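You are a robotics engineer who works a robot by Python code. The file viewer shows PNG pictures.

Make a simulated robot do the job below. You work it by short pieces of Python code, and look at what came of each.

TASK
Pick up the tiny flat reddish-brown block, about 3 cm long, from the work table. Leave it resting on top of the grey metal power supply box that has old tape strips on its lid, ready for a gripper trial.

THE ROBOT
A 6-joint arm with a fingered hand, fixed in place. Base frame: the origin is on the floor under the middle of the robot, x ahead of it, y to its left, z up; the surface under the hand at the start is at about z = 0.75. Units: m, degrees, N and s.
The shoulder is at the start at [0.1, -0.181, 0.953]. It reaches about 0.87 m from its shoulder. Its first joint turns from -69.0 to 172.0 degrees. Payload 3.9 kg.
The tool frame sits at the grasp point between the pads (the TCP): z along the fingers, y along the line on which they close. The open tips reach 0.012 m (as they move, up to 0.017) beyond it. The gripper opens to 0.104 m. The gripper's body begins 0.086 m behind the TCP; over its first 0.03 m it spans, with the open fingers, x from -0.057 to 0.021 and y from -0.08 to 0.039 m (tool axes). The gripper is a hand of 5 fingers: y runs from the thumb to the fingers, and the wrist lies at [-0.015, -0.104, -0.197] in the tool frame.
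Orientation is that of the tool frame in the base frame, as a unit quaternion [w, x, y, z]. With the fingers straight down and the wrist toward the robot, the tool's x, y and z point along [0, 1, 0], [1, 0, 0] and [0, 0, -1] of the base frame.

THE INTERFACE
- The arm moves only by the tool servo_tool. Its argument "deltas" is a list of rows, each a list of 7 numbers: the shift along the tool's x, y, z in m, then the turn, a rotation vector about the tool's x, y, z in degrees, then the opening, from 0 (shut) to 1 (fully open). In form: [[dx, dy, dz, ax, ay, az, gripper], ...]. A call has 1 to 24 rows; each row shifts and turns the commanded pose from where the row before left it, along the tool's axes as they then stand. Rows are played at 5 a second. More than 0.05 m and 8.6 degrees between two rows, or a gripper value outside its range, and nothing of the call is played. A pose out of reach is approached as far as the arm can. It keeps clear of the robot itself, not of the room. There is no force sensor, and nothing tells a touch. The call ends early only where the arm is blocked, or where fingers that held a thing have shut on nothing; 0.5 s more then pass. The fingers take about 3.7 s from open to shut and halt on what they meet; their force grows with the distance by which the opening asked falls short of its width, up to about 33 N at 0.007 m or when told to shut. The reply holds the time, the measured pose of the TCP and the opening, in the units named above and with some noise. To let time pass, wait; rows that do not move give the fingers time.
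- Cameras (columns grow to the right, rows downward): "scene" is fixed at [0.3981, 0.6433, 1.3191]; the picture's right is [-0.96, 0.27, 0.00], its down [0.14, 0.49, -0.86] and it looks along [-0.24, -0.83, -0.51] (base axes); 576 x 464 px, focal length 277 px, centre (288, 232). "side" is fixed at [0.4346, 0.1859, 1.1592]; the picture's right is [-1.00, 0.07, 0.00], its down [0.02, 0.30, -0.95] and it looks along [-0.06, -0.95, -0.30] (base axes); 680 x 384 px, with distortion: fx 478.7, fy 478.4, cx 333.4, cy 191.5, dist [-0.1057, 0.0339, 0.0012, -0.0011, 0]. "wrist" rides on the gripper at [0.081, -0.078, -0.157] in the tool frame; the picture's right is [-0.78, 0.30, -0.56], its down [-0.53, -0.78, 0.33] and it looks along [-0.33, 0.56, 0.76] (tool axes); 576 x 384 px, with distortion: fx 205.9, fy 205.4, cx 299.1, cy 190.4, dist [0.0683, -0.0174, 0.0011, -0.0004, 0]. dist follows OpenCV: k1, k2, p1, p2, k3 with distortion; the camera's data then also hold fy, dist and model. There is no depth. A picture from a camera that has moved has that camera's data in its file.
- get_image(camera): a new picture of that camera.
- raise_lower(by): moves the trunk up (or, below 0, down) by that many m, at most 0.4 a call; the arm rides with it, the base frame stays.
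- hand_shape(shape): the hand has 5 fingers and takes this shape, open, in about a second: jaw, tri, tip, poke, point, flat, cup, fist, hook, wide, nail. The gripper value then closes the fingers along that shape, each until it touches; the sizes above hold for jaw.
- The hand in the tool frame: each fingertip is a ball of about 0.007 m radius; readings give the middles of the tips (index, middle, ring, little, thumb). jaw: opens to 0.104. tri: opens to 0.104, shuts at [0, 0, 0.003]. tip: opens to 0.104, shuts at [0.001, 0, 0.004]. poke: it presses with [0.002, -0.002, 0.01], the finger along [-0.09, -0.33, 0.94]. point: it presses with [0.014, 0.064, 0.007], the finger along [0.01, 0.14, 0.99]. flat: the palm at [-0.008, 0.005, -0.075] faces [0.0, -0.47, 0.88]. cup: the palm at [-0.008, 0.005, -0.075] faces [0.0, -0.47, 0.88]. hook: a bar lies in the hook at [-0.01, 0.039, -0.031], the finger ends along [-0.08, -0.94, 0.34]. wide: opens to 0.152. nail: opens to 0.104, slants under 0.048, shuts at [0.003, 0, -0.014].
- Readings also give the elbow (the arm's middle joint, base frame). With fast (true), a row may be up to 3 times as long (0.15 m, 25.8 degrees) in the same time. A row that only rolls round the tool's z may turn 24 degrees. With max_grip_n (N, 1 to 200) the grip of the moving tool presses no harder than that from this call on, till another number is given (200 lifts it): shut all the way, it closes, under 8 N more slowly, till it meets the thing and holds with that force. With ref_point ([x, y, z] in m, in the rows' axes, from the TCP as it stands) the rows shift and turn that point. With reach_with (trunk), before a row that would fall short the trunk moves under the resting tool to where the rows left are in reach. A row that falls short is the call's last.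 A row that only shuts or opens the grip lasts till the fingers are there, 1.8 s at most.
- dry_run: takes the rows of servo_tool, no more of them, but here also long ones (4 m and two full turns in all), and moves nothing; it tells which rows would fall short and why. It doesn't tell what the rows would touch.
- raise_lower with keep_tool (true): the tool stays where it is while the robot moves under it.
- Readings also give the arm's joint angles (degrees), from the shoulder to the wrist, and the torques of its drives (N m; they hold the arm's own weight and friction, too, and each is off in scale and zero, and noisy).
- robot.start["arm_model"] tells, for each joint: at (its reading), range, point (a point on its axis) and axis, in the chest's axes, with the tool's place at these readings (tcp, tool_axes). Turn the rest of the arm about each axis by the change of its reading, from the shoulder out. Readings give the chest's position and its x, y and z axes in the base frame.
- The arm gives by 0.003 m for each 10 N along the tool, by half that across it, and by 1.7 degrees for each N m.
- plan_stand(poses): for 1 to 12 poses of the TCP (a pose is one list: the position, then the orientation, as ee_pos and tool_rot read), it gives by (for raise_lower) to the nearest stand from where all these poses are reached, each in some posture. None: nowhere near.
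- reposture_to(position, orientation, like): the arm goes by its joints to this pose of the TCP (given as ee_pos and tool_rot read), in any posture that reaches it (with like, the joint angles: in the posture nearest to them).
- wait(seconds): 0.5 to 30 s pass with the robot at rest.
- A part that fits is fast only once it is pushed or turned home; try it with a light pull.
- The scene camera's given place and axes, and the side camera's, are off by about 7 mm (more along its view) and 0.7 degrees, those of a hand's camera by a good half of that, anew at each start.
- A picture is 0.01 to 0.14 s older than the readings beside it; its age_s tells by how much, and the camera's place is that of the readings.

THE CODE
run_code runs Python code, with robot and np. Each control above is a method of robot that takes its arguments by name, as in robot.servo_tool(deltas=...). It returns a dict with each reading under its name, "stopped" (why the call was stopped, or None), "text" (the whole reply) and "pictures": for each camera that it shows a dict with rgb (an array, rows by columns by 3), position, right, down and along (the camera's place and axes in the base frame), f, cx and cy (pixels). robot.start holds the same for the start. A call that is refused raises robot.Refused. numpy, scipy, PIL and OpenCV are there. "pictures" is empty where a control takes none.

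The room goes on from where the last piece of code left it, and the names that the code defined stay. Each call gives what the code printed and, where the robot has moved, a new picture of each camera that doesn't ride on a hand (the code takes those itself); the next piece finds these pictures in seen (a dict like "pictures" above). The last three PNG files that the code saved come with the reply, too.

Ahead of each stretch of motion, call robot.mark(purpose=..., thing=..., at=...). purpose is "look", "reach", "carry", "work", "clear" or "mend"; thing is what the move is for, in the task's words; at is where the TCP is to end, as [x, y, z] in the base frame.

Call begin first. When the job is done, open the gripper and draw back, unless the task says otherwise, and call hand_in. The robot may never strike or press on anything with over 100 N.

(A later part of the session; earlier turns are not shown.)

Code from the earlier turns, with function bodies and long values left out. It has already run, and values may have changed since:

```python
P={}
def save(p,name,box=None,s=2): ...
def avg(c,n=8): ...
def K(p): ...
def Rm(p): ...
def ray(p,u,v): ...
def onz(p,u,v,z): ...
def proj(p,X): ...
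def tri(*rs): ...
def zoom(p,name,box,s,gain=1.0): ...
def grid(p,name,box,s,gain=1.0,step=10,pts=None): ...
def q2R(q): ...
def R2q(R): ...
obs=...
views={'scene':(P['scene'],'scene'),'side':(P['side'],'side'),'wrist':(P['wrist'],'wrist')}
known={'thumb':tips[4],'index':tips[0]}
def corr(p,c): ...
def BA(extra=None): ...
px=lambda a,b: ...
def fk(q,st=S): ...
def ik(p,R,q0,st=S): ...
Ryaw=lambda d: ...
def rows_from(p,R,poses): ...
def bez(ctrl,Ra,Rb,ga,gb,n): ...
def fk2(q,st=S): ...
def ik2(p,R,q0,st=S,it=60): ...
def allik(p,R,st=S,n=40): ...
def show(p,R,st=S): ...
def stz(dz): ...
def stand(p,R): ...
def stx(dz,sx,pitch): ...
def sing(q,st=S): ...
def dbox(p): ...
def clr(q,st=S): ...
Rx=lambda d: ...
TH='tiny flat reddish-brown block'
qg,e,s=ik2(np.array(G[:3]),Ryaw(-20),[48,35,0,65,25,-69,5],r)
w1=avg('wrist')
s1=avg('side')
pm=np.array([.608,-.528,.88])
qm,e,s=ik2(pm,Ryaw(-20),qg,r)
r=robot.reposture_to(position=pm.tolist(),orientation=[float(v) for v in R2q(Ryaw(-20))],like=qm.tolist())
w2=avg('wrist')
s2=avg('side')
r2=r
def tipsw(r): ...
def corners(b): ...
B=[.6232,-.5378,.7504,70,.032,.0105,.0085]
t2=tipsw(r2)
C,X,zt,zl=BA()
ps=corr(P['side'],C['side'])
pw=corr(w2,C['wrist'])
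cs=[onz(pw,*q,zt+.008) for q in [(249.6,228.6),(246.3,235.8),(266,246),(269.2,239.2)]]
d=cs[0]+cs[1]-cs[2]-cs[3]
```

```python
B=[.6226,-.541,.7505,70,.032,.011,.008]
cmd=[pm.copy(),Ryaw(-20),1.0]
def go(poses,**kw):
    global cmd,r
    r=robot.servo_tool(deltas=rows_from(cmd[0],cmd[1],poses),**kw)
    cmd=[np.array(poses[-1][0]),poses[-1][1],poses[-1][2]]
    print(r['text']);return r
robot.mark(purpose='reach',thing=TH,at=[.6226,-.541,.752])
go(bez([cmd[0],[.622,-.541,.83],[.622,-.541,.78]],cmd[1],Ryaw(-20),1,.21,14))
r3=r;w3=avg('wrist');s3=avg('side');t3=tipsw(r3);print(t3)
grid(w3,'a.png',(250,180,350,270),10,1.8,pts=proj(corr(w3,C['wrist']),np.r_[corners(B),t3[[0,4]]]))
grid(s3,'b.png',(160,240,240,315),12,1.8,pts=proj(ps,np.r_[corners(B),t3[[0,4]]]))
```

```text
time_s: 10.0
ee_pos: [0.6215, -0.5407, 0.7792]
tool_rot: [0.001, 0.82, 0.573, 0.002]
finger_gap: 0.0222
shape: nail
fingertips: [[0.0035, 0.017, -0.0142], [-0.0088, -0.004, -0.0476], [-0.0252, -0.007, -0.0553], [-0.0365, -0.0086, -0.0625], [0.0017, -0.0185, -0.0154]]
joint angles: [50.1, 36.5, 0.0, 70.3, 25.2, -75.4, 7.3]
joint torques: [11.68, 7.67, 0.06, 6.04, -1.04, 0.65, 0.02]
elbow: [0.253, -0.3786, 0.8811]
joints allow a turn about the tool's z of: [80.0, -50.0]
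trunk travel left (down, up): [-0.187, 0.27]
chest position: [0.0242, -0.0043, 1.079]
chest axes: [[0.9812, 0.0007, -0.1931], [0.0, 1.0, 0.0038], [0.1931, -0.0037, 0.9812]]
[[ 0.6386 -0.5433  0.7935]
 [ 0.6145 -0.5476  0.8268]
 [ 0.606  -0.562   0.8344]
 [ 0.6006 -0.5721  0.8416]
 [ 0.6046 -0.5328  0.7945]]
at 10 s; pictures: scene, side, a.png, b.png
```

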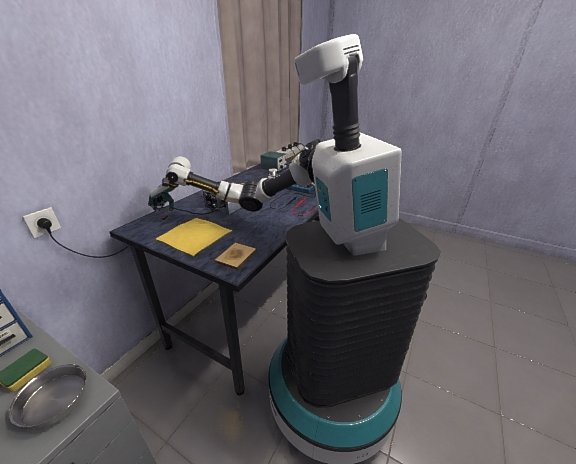

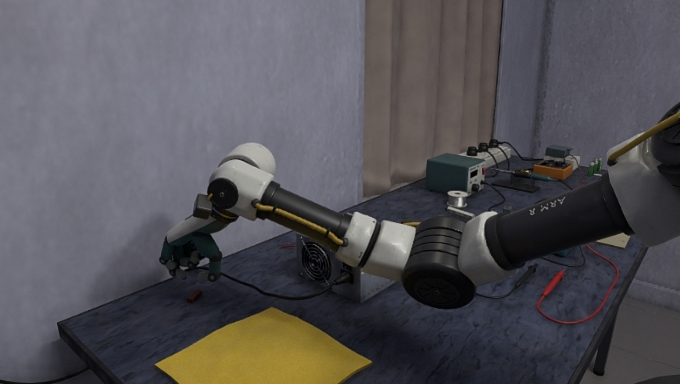

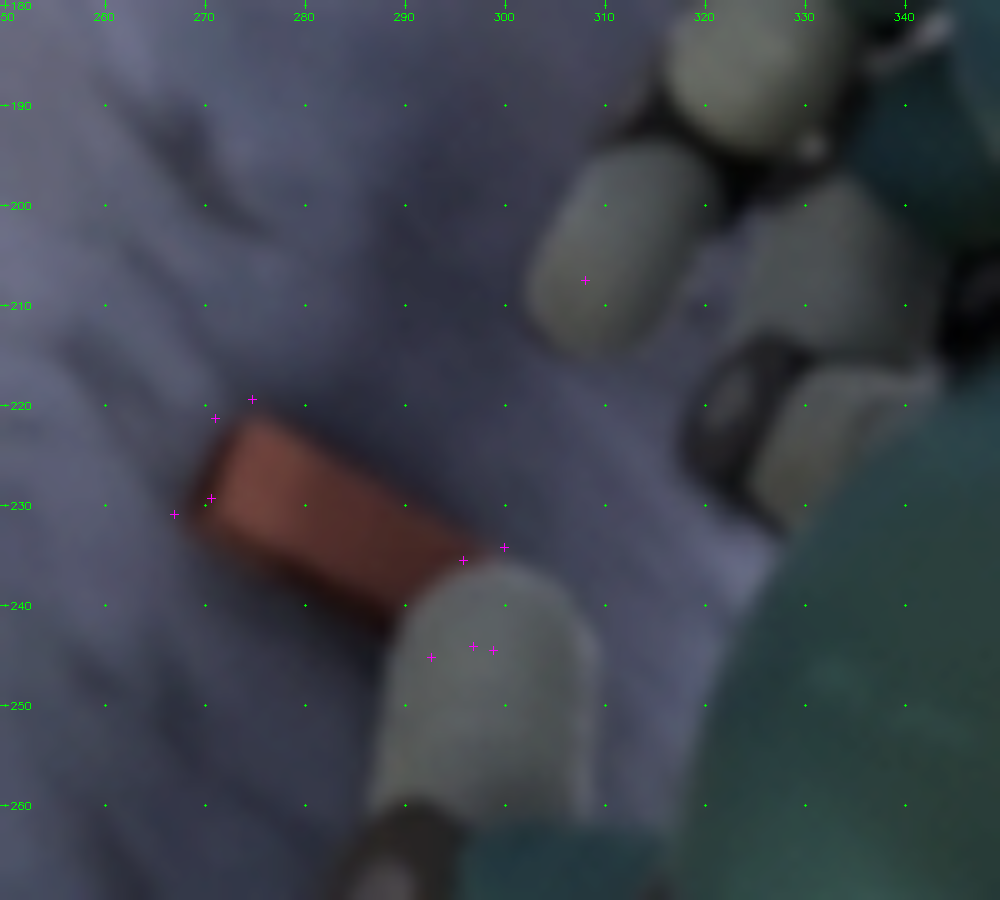

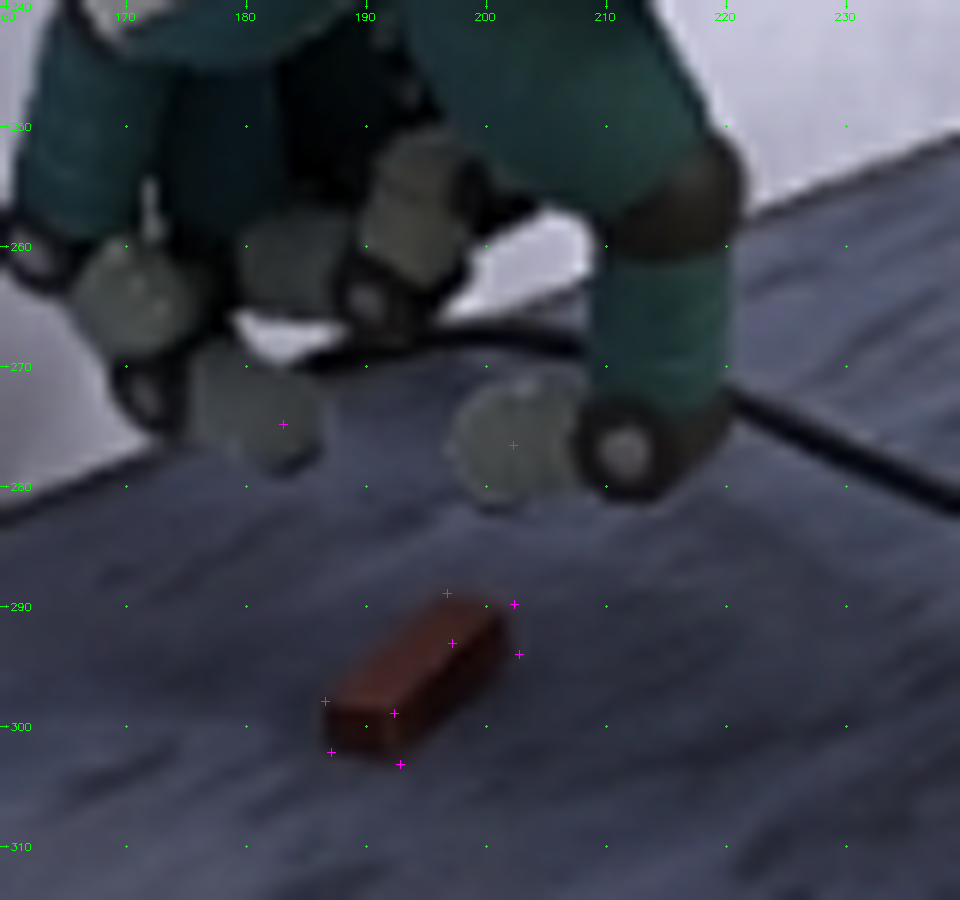

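```python
robot.mark(purpose='reach',thing=TH,at=[.6223,-.544,.744])
Rg=Ryaw(-20)
go([(np.array([x,y,z]),Rg,.21) for x,y,z in [(.6222,-.5425,.772),(.6223,-.544,.762),(.6223,-.544,.754),(.6223,-.544,.749),(.6223,-.544,.746),(.6223,-.544,.744)]])
r4=r;w4=avg('wrist');s4=avg('side');t4=tipsw(r4);print(t4)
grid(w4,'a.png',(260,180,350,270),10,2.2,pts=proj(corr(w4,C['wrist']),np.r_[corners(B),t4[[0,4]]]))
grid(s4,'b.png',(160,265,230,315),14,2.5,pts=proj(ps,np.r_[t4[[0,4]]]))
```

```text
time_s: 11.8
ee_pos: [0.6235, -0.5435, 0.7436]
tool_rot: [0.001, 0.82, 0.573, 0.002]
finger_gap: 0.0225
shape: nail
fingertips: [[0.0028, 0.0179, -0.0138], [-0.0087, -0.0036, -0.0466], [-0.0249, -0.0071, -0.0551], [-0.036, -0.007, -0.0615], [0.0017, -0.0185, -0.0154]]
joint angles: [48.2, 35.5, 0.0, 66.6, 25.0, -70.1, 6.3]
joint torques: [11.92, 8.64, 0.09, 6.36, -0.83, 0.64, 0.01]
elbow: [0.2437, -0.3727, 0.8764]
joints allow a turn about the tool's z of: [80.0, -40.0]
trunk travel left (down, up): [-0.187, 0.27]
chest position: [0.0242, -0.0042, 1.0789]
chest axes: [[0.9812, 0.0007, -0.1931], [0.0, 1.0, 0.0037], [0.1931, -0.0036, 0.9812]]
[[ 0.6412 -0.547   0.7575]
 [ 0.6169 -0.5505  0.7902]
 [ 0.608  -0.5645  0.7986]
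 [ 0.6043 -0.5749  0.805 ]
 [ 0.6066 -0.5356  0.7589]]
at 12 s; pictures: scene, side, a.png, b.png
```

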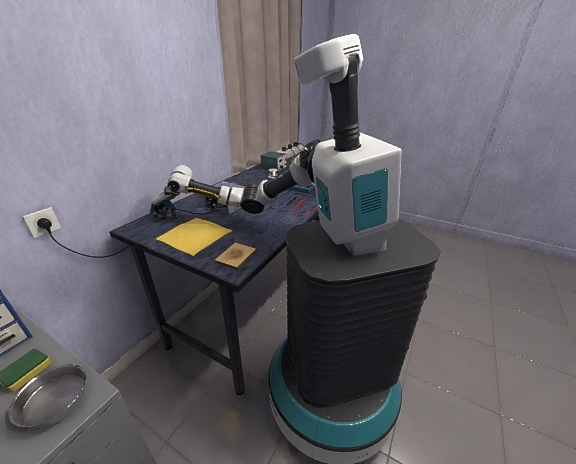

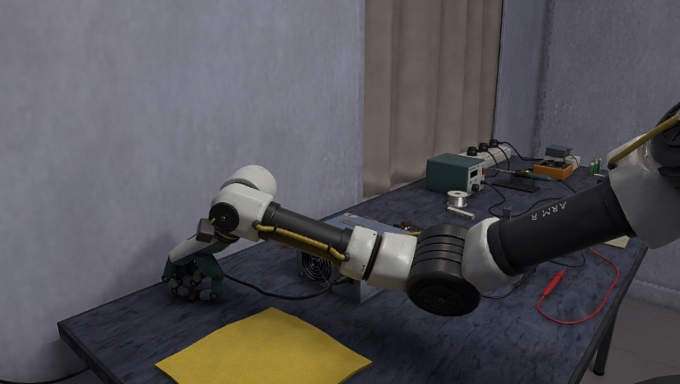

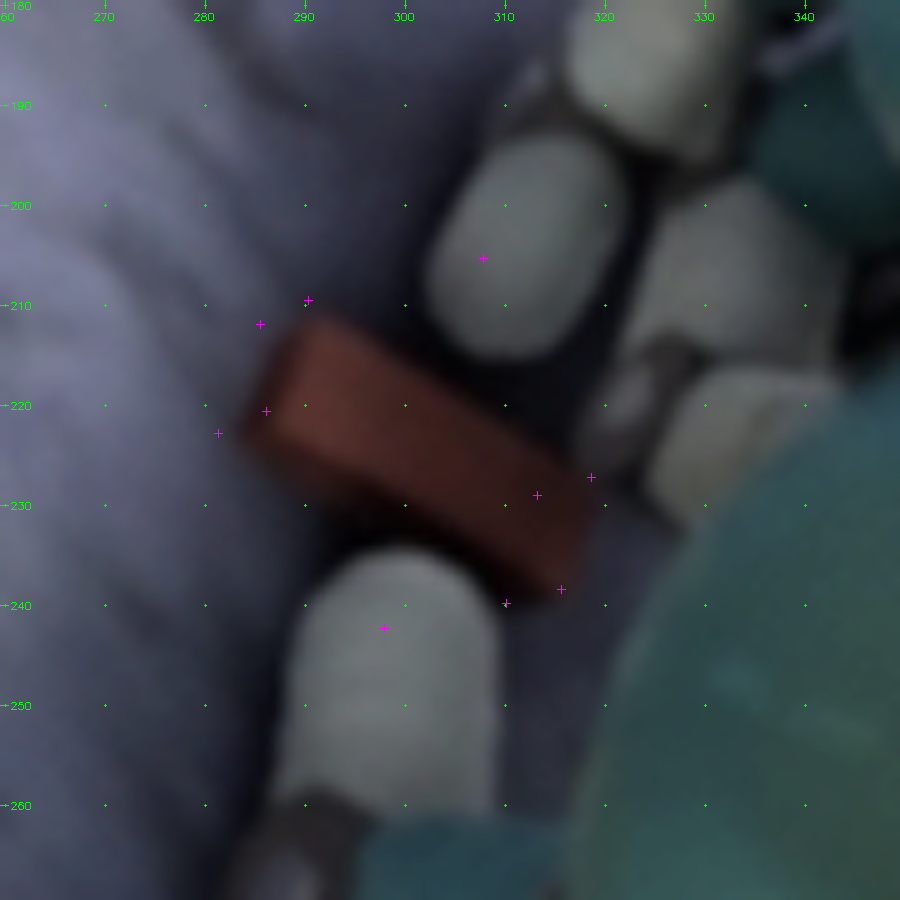

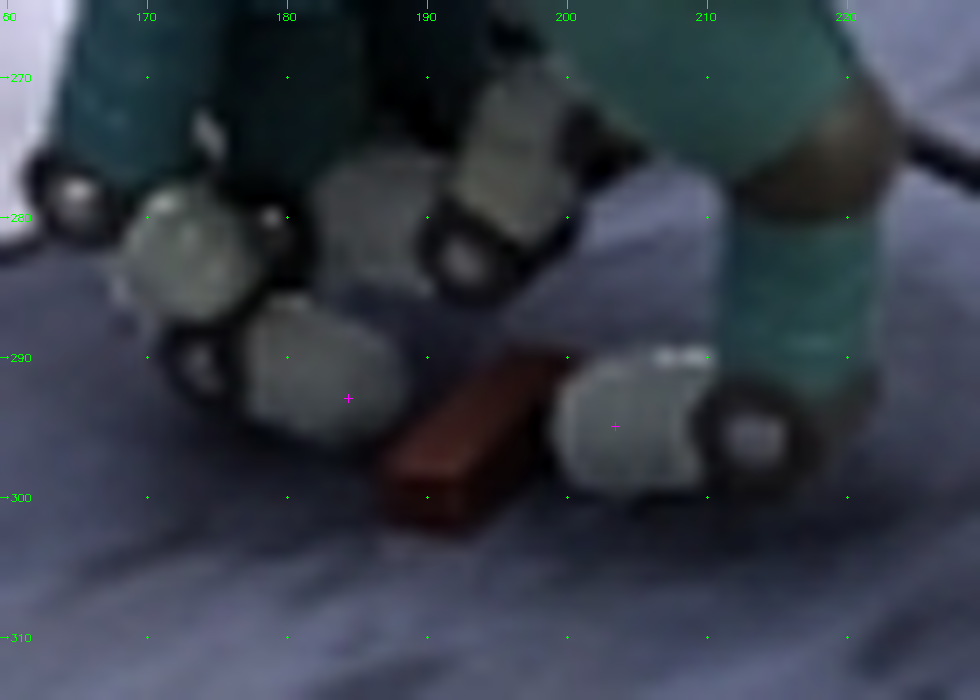

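```python
robot.mark(purpose='reach',thing=TH,at=[.6223,-.544,.742])
go([(np.array([.6221,-.544,.742]),Rg,.21)])
print(tipsw(r)[[0,4]])
s5=avg('side');grid(s5,'b.png',(160,265,230,315),14,2.5,pts=proj(ps,tipsw(r)[[0,4]]))
```

```text
time_s: 12.3
ee_pos: [0.6233, -0.5434, 0.7422]
tool_rot: [0.002, 0.82, 0.573, 0.002]
finger_gap: 0.0225
shape: nail
fingertips: [[0.0028, 0.0179, -0.0138], [-0.0087, -0.0036, -0.0466], [-0.0249, -0.0071, -0.0551], [-0.036, -0.007, -0.0615], [0.0017, -0.0185, -0.0154]]
joint angles: [48.2, 35.4, 0.0, 66.4, 25.0, -69.9, 6.2]
joint torques: [10.35, 8.57, 0.1, 6.08, -0.88, 0.47, 0.07]
elbow: [0.249, -0.3739, 0.8776]
joints allow a turn about the tool's z of: [80.0, -40.0]
trunk travel left (down, up): [-0.187, 0.27]
chest position: [0.0241, -0.0041, 1.079]
chest axes: [[0.9812, 0.0007, -0.193], [0.0, 1.0, 0.0036], [0.193, -0.0035, 0.9812]]
[[ 0.641  -0.5469  0.7561]
 [ 0.6064 -0.5354  0.7575]]
at 12 s; pictures: scene, side, b.png
```

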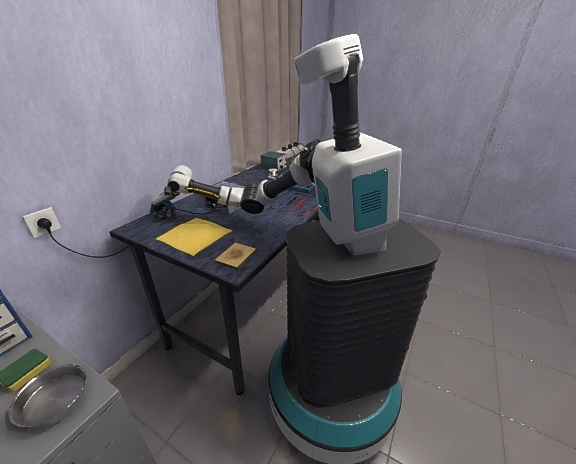

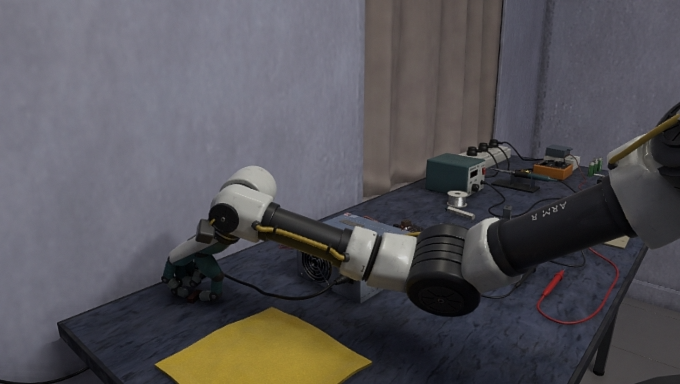

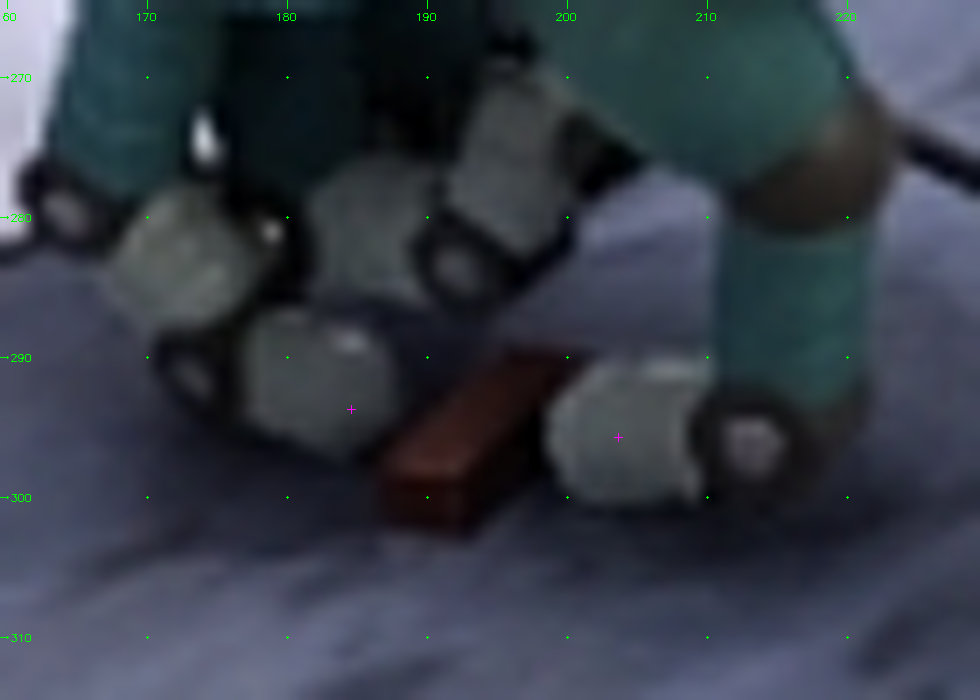

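```python
robot.mark(purpose='reach',thing=TH,at=[.6221,-.544,.742])
go([(cmd[0],Rg,0.)],max_grip_n=5)
r6=r;w6=avg('wrist');s6=avg('side')
grid(w6,'a.png',(260,180,350,270),10,2.2)
grid(s6,'b.png',(160,265,230,315),14,2.5)
```

```text
time_s: 14.3
ee_pos: [0.622, -0.5444, 0.7425]
tool_rot: [0.002, 0.82, 0.573, 0.002]
finger_gap: 0.0071
shape: nail
fingertips: [[0.0035, 0.0069, -0.0143], [-0.0096, -0.0045, -0.053], [-0.0251, -0.0074, -0.0598], [-0.0362, -0.0085, -0.0676], [0.0024, -0.0145, -0.0155]]
joint angles: [48.1, 35.5, 0.0, 66.5, 25.1, -69.9, 6.2]
joint torques: [10.52, 7.62, 0.0, 4.99, -0.7, 0.35, 0.02]
elbow: [0.249, -0.3739, 0.8776]
joints allow a turn about the tool's z of: [80.0, -40.0]
trunk travel left (down, up): [-0.187, 0.27]
chest position: [0.0237, -0.0038, 1.079]
chest axes: [[0.9813, 0.0006, -0.1926], [0.0, 1.0, 0.0033], [0.1926, -0.0033, 0.9813]]
at 14 s; pictures: scene, side, a.png, b.png
```

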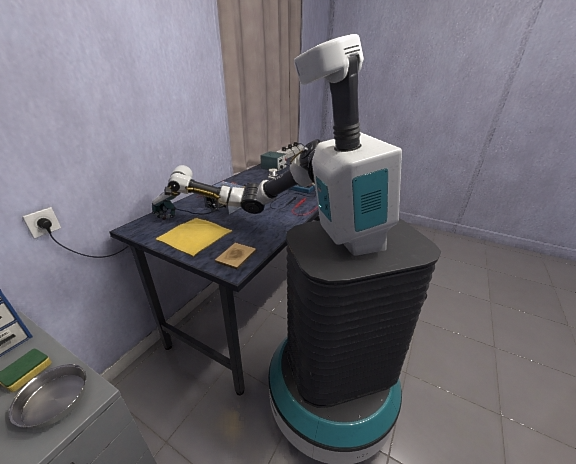

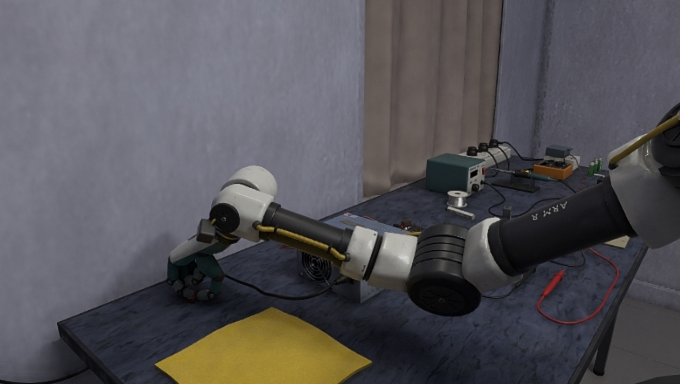

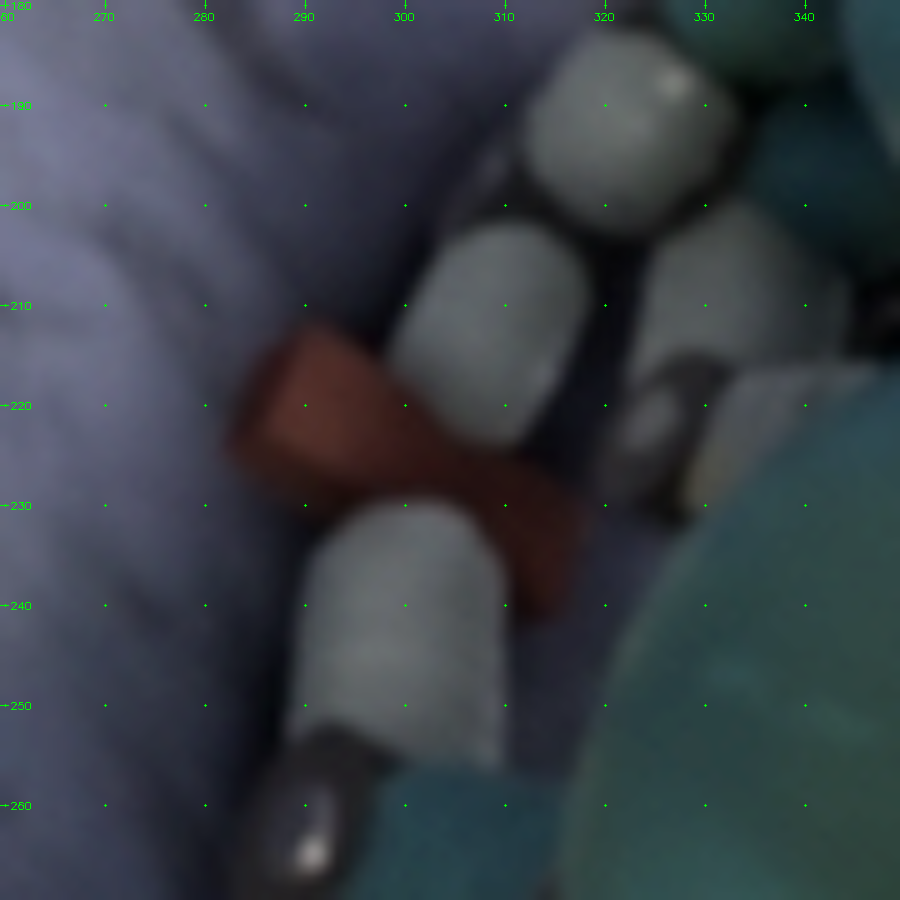

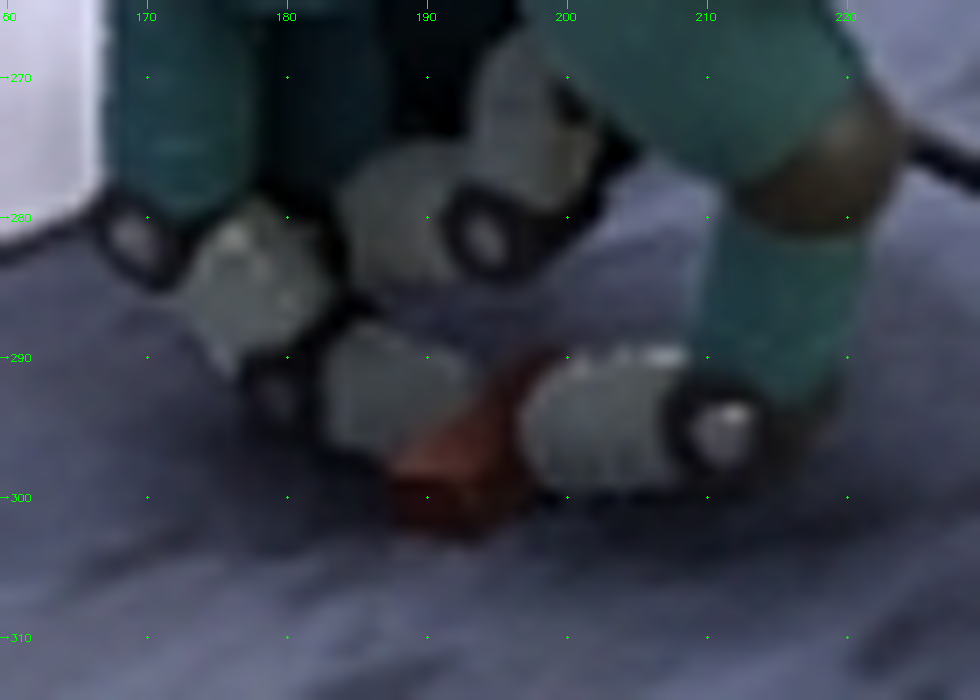

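```python
PL=np.array([.355,-.606,.828])
robot.mark(purpose='carry',thing=TH,at=PL.tolist())
go([(np.array([.6221,-.544,.742+.008*i]),Rg,0.) for i in range(1,5)],max_grip_n=5)
r7=r;w7=avg('wrist');s7=avg('side')
grid(w7,'a.png',(260,180,350,270),10,2.2)
grid(s7,'b.png',(160,250,230,310),14,2.5)
pw_=np.array([.55,-.555,.862]);Rw=Ryaw(-32)
q,e,s=ik2(pw_,Rw,r['joint angles'],r);print(q.round(0),round(e,4),*clr(q,r))
for dz,sx,pi in [(.034+.33,.007,0),(.04+.33,-.04,-10),(.03+.33,.03,5)]:
    st=stx(dz,sx,pi);qq=q
    for p,R in [(pw_,Rw),(PL+[0,0,.035],Ryaw(-55)),(PL,Ryaw(-55)),(PL+[.03,.03,.09],Ryaw(-55))]:
        qq,e,s=ik2(p,R,qq,st);print(sx,qq.round(0),round(e,4),*clr(qq,st))
```

```text
time_s: 15.7
ee_pos: [0.622, -0.5435, 0.7741]
tool_rot: [0.001, 0.82, 0.573, 0.002]
finger_gap: 0.0057
shape: nail
fingertips: [[0.0037, 0.0082, -0.0129], [-0.0078, -0.0033, -0.0574], [-0.0248, -0.0061, -0.0643], [-0.0369, -0.006, -0.0697], [0.0032, -0.0142, -0.0153]]
joint angles: [49.9, 36.5, 0.0, 69.3, 25.4, -74.3, 6.8]
joint torques: [11.15, 8.72, 0.08, 6.63, -0.82, 0.59, 0.04]
elbow: [0.2464, -0.3792, 0.8852]
joints allow a turn about the tool's z of: [80.0, -40.0]
trunk travel left (down, up): [-0.187, 0.27]
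chest position: [0.0243, -0.0043, 1.0789]
chest axes: [[0.9812, 0.0007, -0.1932], [0.0, 1.0, 0.0038], [0.1932, -0.0037, 0.9812]]
[ 40.  51.   0.  92.  32. -88.  28.] 0.0 tcp [ 0.55  -0.555  0.862] elbow [ 0.191 -0.438  0.904] box: elbow 0.170 fore 0.144 sing -0.068
0.007 [ 34.  29.   0.  48.  14. -50.  16.] 0.0 tcp [ 0.55  -0.555  0.862] elbow [ 0.194 -0.343  1.096] box: elbow 0.343 fore 0.244 sing -0.066
0.007 [-14.  54.   0.  89.  19. -56.  69.] 0.0 tcp [ 0.355 -0.606  0.863] elbow [-0.013 -0.448  1.122] box: elbow 0.416 fore 0.202 sing -0.075
0.007 [-10.  47.   0.  82.  14. -53.  64.] 0.0 tcp [ 0.355 -0.606  0.828] elbow [-0.003 -0.424  1.092] box: elbow 0.400 fore 0.169 sing -0.092
0.007 [-10.  56.   0.  97.  21. -68.  69.] 0.0 tcp [ 0.385 -0.576  0.918] elbow [ 0.004 -0.454  1.13 ] box: elbow 0.409 fore 0.255 sing -0.063
-0.04 [ 51.  25.   0.   2.   8. -30.   7.] 0.017 tcp [ 0.542 -0.542  0.866] elbow [ 0.238 -0.319  1.207] box: elbow 0.429 fore 0.258 sing 0.021
-0.04 [170.  41.   0.   2.  62.  63. 172.] 0.9936 tcp [-0.091 -0.81   1.704] elbow [-0.071 -0.398  1.572] box: elbow 0.828 fore 0.828 sing -0.029
-0.04 [ 12.  53.   0.  63. 164.  82. 172.] 0.4373 tcp [ 0.282 -0.734  0.991] elbow [ 0.062 -0.444  1.15 ] box: elbow 0.397 fore 0.318 sing 0.080
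-0.04 [ 17.  55.   0.  75. 164.  99. 172.] 0.4124 tcp [ 0.293 -0.698  1.079] elbow [ 0.072 -0.453  1.17 ] box: elbow 0.406 fore 0.384 sing 0.084
0.03 [ 32.  32.   0.  58.  17. -54.  20.] 0.0 tcp [ 0.55  -0.555  0.862] elbow [ 0.184 -0.356  1.077] box: elbow 0.327 fore 0.236 sing -0.083
0.03 [-19.  61.   0.  93.  20. -53.  78.] 0.0 tcp [ 0.355 -0.606  0.863] elbow [-0.009 -0.469  1.155] box: elbow 0.430 fore 0.202 sing -0.056
0.03 [-13.  52.   0.  86.  16. -52.  71.] 0.0 tcp [ 0.355 -0.606  0.828] elbow [-0.004 -0.441  1.11 ] box: elbow 0.406 fore 0.169 sing -0.081
0.03 [-17.  67.   0. 102.  24. -62.  82.] 0.0 tcp [ 0.385 -0.576  0.918] elbow [ 0.007 -0.484  1.182] box: elbow 0.437 fore 0.254 sing -0.034
at 16 s; pictures: scene, side, a.png, b.png
```

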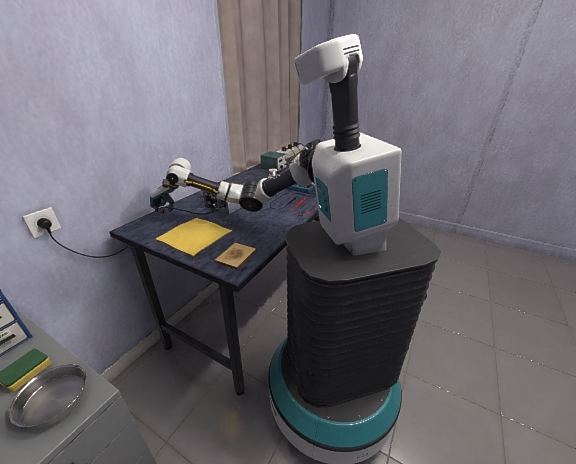

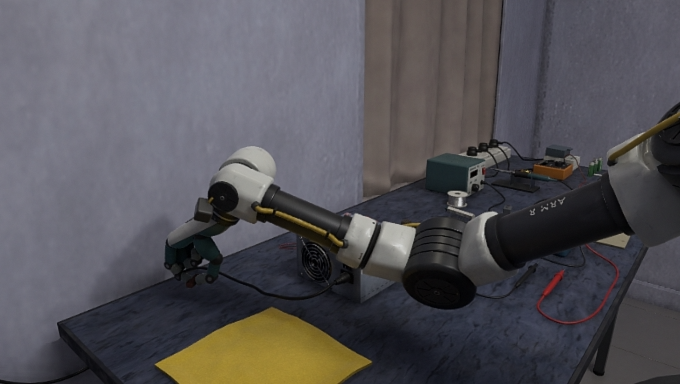

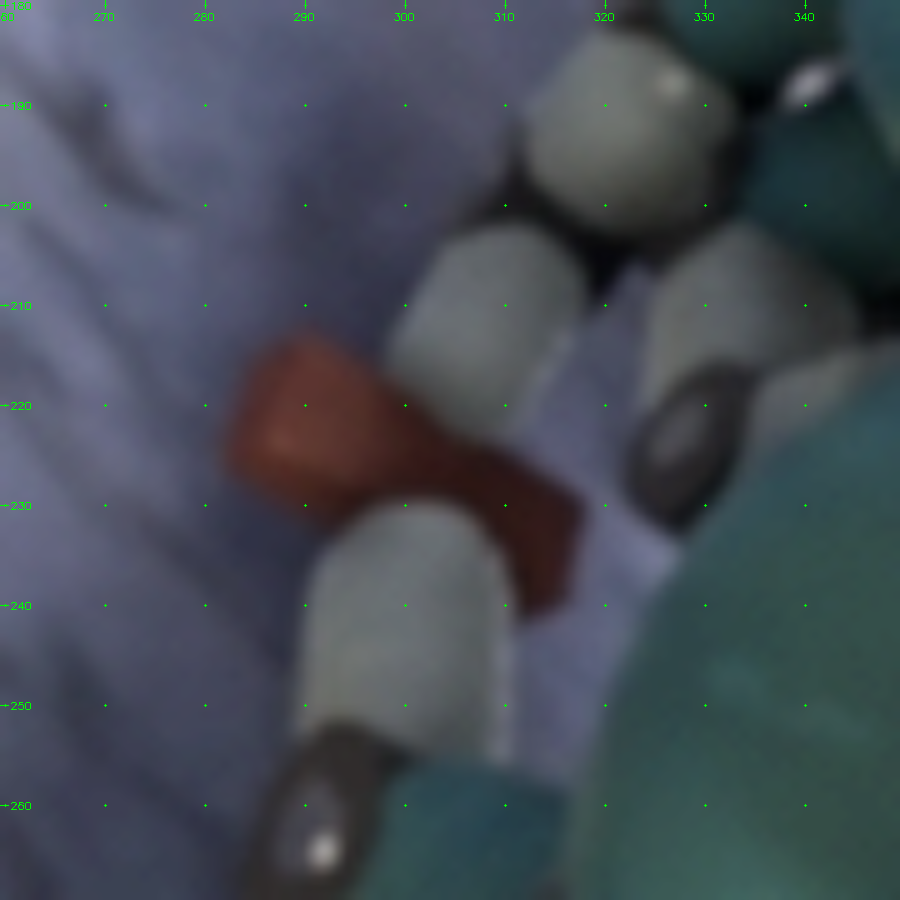

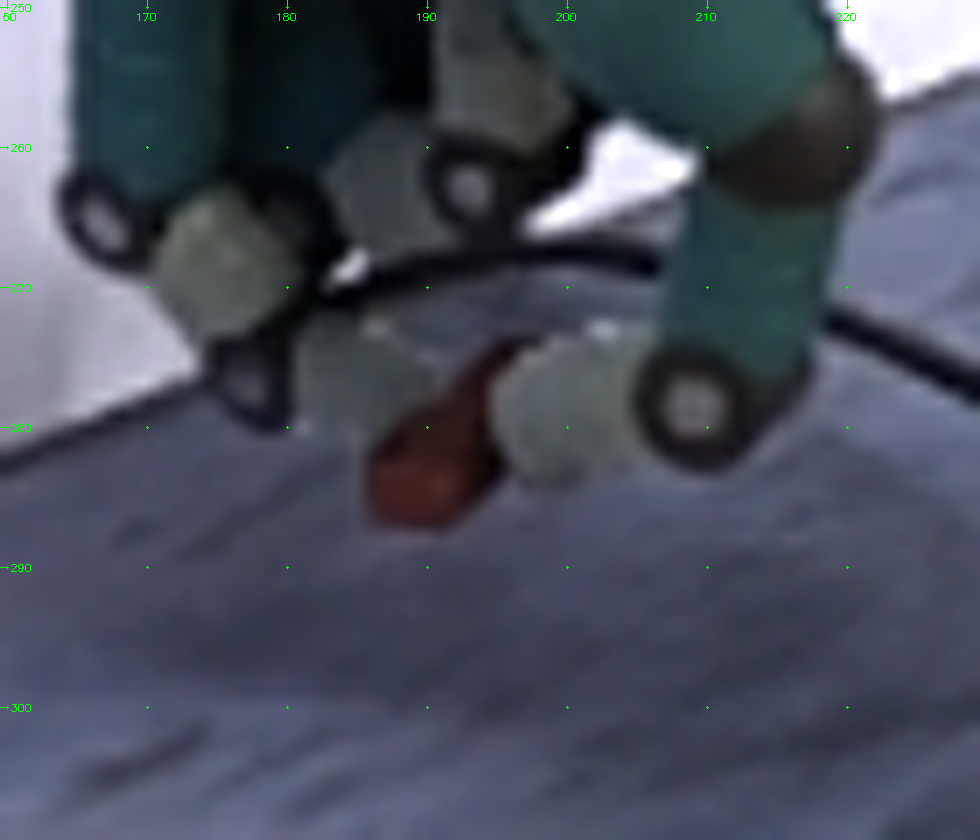

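```python
robot.mark(purpose='carry',thing=TH,at=PL.tolist())
pw_=np.array([.54,-.56,.858]);Rw=Ryaw(-33)
path=bez([cmd[0],[.615,-.545,.84],pw_],Rg,Rw,0,0,9)
d=robot.dry_run(deltas=rows_from(cmd[0],cmd[1],path))['text'];print(d)
if 'would fall short: row' not in d:
    go(path)
    if not r['stopped'] and r['finger_gap']>.003:
        r=robot.raise_lower(by=.23,keep_tool=True);print(r['text'])
r8=r;w8=avg('wrist');s8=avg('side')
grid(w8,'a.png',(260,180,350,270),10,2.2)
save(w8,'b.png',None,2)
```

```text
every row is in reach
fingertips at the last pose, as now bent (base frame): [[0.549, -0.561, 0.871], [0.533, -0.565, 0.915], [0.521, -0.577, 0.922], [0.515, -0.587, 0.927], [0.53, -0.55, 0.873]]
time_s: 17.8
ee_pos: [0.5391, -0.5607, 0.8593]
tool_rot: [-0.001, 0.879, 0.477, 0.0]
finger_gap: 0.0058
shape: nail
fingertips: [[0.0037, 0.0082, -0.0129], [-0.0078, -0.0033, -0.0574], [-0.025, -0.0053, -0.0641], [-0.0369, -0.006, -0.0697], [0.0032, -0.0142, -0.0153]]
joint angles: [37.3, 53.7, 0.0, 94.2, 34.2, -87.7, 31.8]
joint torques: [9.07, 10.57, 0.15, 4.13, -1.07, 0.46, 0.02]
elbow: [0.1755, -0.4469, 0.9087]
joints allow a turn about the tool's z of: [110.0, -90.0]
trunk travel left (down, up): [-0.187, 0.27]
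chest position: [0.0237, -0.0047, 1.0789]
chest axes: [[0.9813, 0.0009, -0.1923], [-0.0001, 1.0, 0.0041], [0.1924, -0.0041, 0.9813]]
time_s: 21.9
ee_pos: [0.5397, -0.5599, 0.8575]
tool_rot: [-0.003, 0.879, 0.477, 0.001]
finger_gap: 0.0058
shape: nail
fingertips: [[0.0037, 0.0082, -0.0129], [-0.0078, -0.0033, -0.0574], [-0.025, -0.0053, -0.0641], [-0.0369, -0.006, -0.0697], [0.0018, -0.0144, -0.015]]
joint angles: [29.5, 31.2, 0.0, 55.3, 15.1, -53.2, 19.9]
joint torques: [10.82, 8.05, -0.01, 6.19, -1.13, 0.48, 0.04]
elbow: [0.1773, -0.3533, 1.0804]
trunk travel left (down, up): [-0.417, 0.04]
chest position: [-0.0272, -0.0045, 1.3123]
chest axes: [[1.0, 0.0, -0.0067], [0.0, 1.0, 0.0037], [0.0067, -0.0037, 1.0]]
at 22 s; pictures: scene, side, a.png, b.png
```

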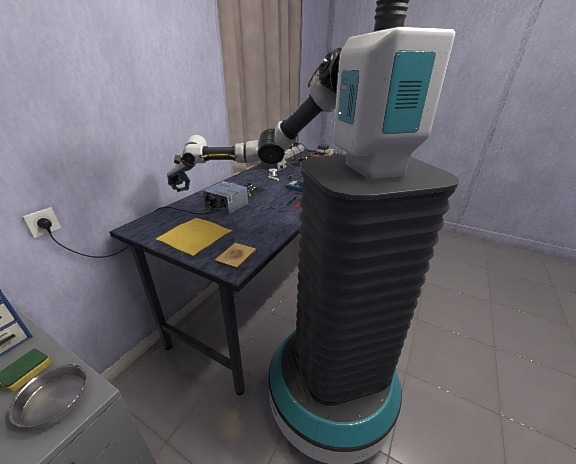

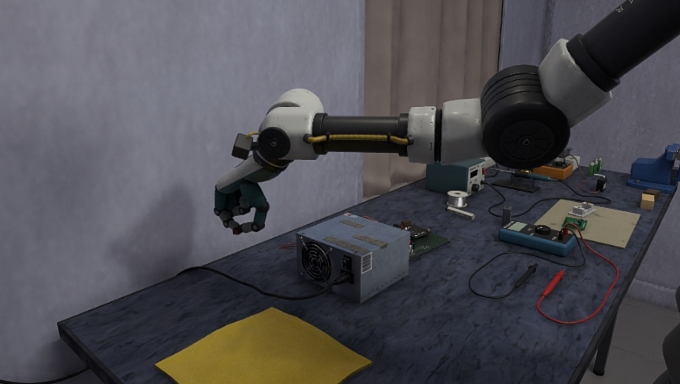

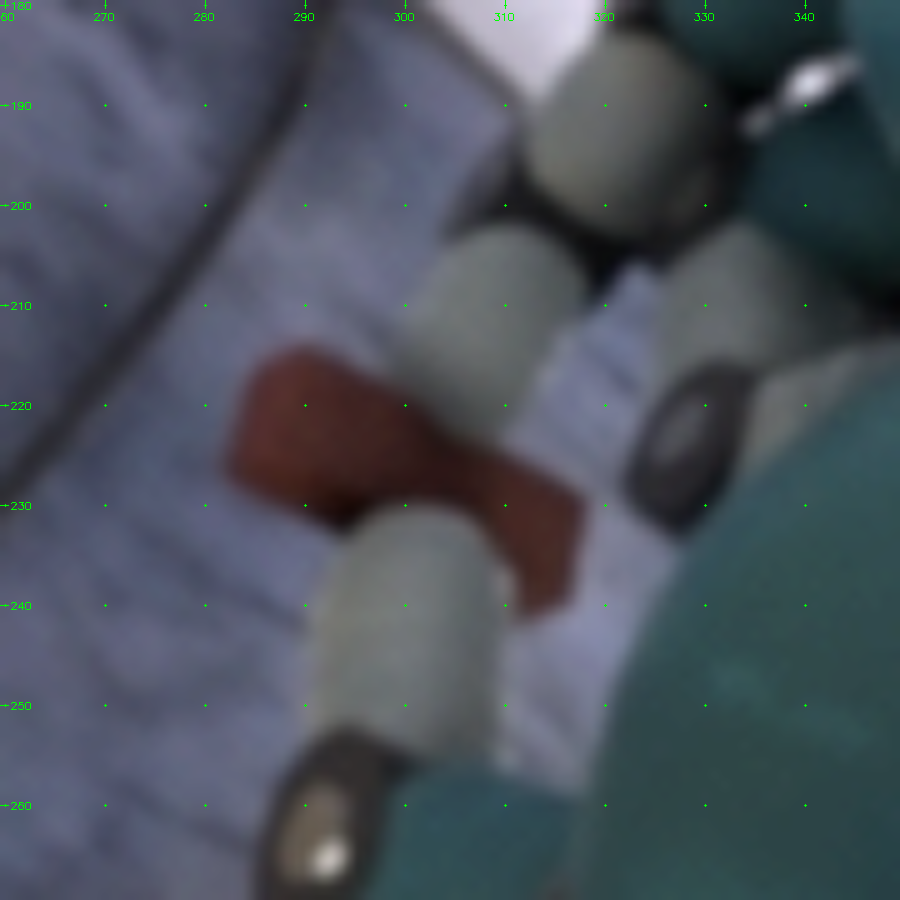

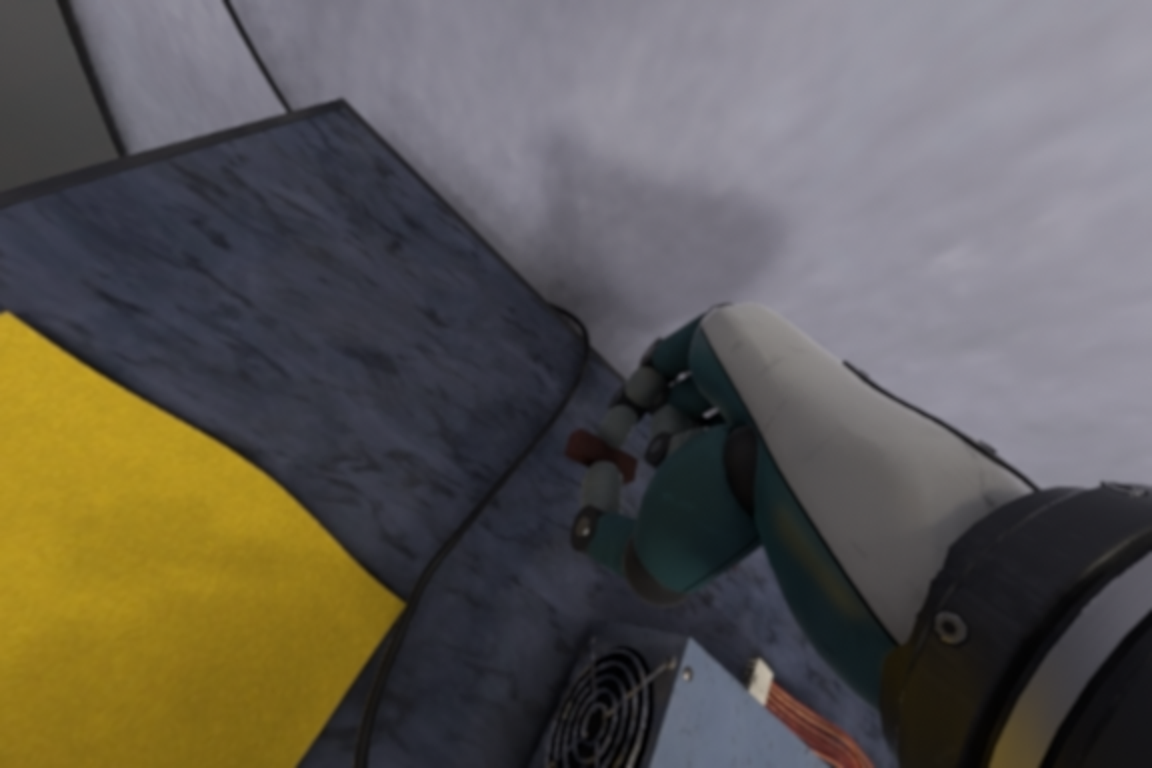

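```python
print(proj(corr(w8,C['wrist']),X['pFL']))
PL=np.array([.356,-.612,.828]);Rp=Ryaw(-55)
robot.mark(purpose='carry',thing=TH,at=PL.tolist())
path=bez([cmd[0],[.44,-.588,.864],[.358,-.611,.868],PL+[0,0,.004]],cmd[1],Rp,0,0,15)
d=robot.dry_run(deltas=rows_from(cmd[0],cmd[1],path))['text'];print(d)
if d.startswith('every row'):
    go(path)
r9=r;w9=avg('wrist');s9=avg('side')
lid=np.array([X[k] for k in ['pFR','pFL','pBL','pBR']])
grid(w9,'a.png',(160,110,420,340),4,1.5,step=20,pts=proj(corr(w9,C['wrist']),lid))
t=tipsw(r)[[0,4]];t0_=t.copy();t0_[:,2]=zl
grid(s9,'b.png',(315,195,385,250),14,2,pts=proj(ps,np.r_[t,t0_]))
```

```text
[[344.9662 317.3597]]
every row is in reach
fingertips at the last pose, as now bent (base frame): [[0.363, -0.616, 0.845], [0.347, -0.614, 0.889], [0.332, -0.622, 0.896], [0.322, -0.628, 0.901], [0.349, -0.599, 0.847]]
time_s: 25.8
ee_pos: [0.356, -0.6113, 0.8327]
tool_rot: [-0.001, 0.953, 0.302, 0.001]
finger_gap: 0.0058
shape: nail
fingertips: [[0.0037, 0.0082, -0.0129], [-0.0078, -0.0033, -0.0574], [-0.025, -0.0053, -0.0641], [-0.0369, -0.006, -0.0697], [0.0018, -0.0144, -0.015]]
joint angles: [-12.5, 50.4, 0.0, 84.9, 16.3, -54.1, 66.9]
joint torques: [4.58, 11.9, -0.03, 3.45, -1.42, 0.19, 0.03]
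elbow: [-0.0044, -0.4339, 1.1017]
joints allow a turn about the tool's z of: [100.0, -40.0]
trunk travel left (down, up): [-0.417, 0.04]
chest position: [-0.0281, -0.0052, 1.3109]
chest axes: [[1.0, 0.0, -0.0054], [0.0, 1.0, 0.0041], [0.0054, -0.0041, 1.0]]
at 26 s; pictures: scene, side, a.png, b.png
```

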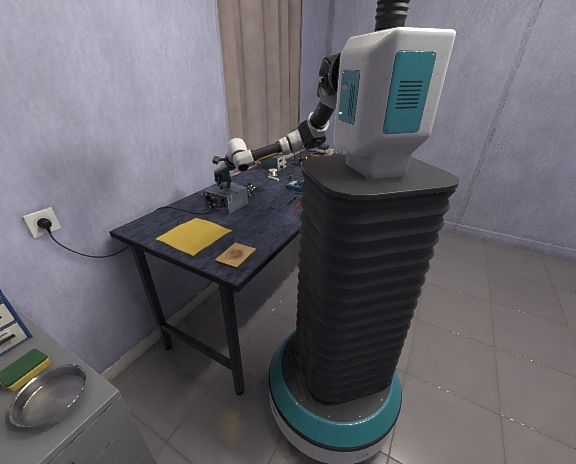

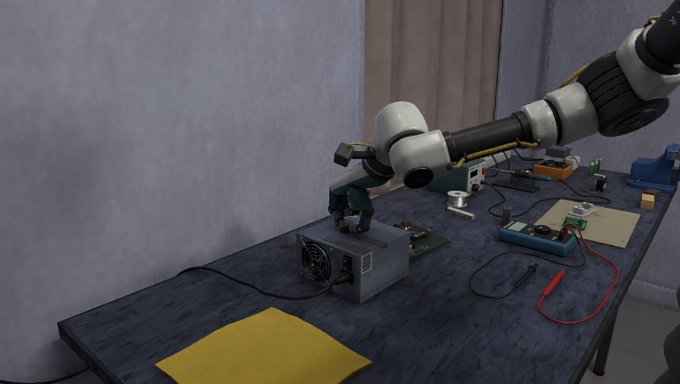

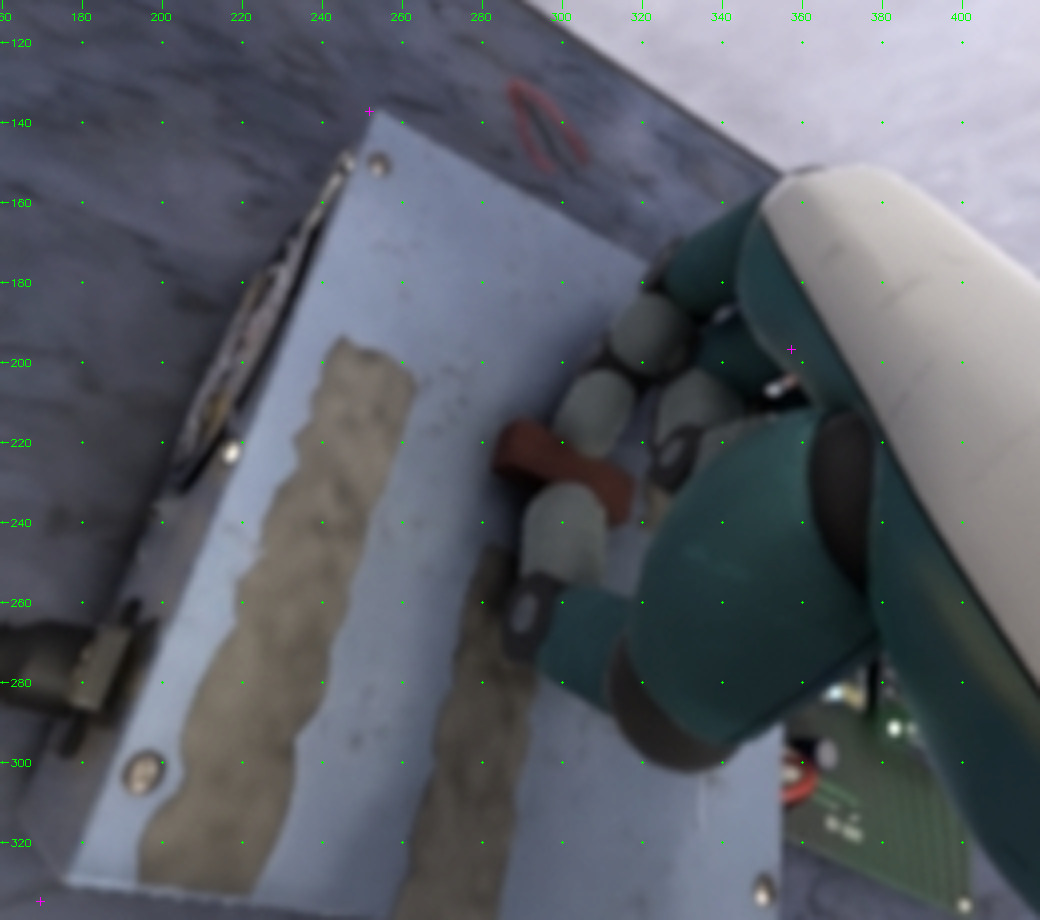

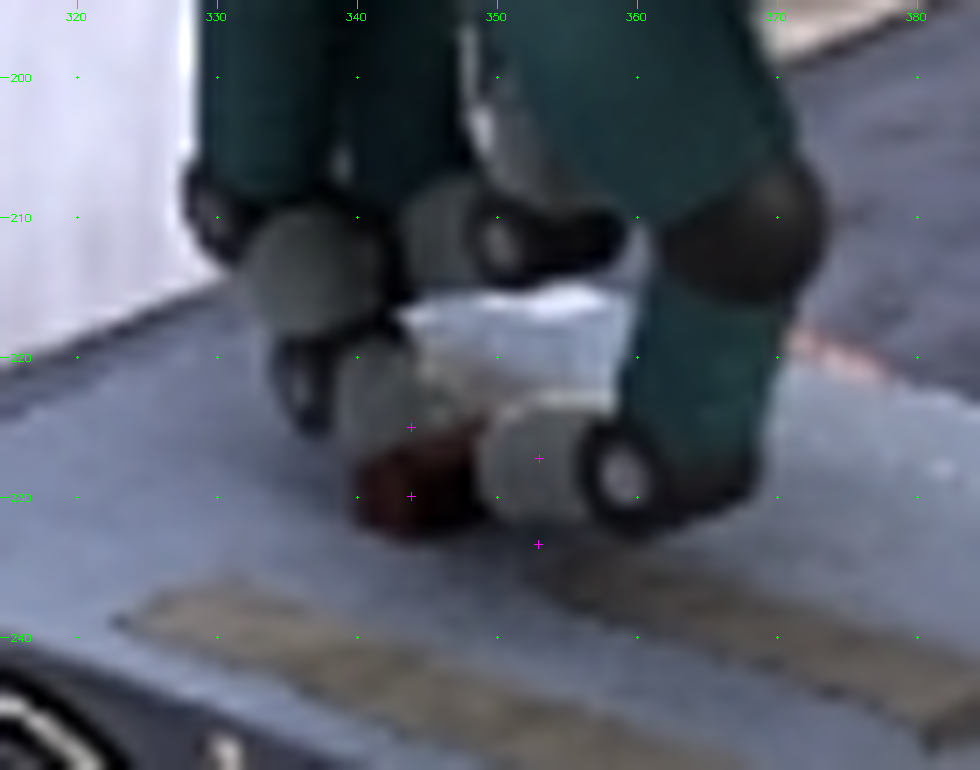

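```python
robot.mark(purpose='carry',thing=TH,at=[.356,-.612,.827])
go([(np.array([.356,-.612,z]),Rp,0.) for z in (.8295,.828,.827)])
w10=avg('wrist');s10=avg('side')
grid(w10,'a.png',(260,180,350,270),10,2)
grid(s10,'b.png',(315,195,385,250),14,2)
```

```text
time_s: 26.5
ee_pos: [0.3572, -0.611, 0.8301]
tool_rot: [-0.001, 0.953, 0.303, 0.001]
finger_gap: 0.0065
shape: nail
fingertips: [[0.0037, 0.0077, -0.0136], [-0.0078, -0.0033, -0.0574], [-0.025, -0.0053, -0.0641], [-0.0369, -0.006, -0.0697], [0.0018, -0.0144, -0.015]]
joint angles: [-12.0, 49.8, 0.0, 84.2, 15.9, -53.8, 66.3]
joint torques: [3.99, 10.69, 0.1, 3.3, -0.94, 0.31, 0.04]
elbow: [-0.0041, -0.4337, 1.0998]
joints allow a turn about the tool's z of: [90.0, -40.0]
trunk travel left (down, up): [-0.417, 0.04]
chest position: [-0.0283, -0.0049, 1.311]
chest axes: [[1.0, 0.0, -0.0052], [0.0, 1.0, 0.0039], [0.0052, -0.0039, 1.0]]
at 27 s; pictures: scene, side, a.png, b.png
```

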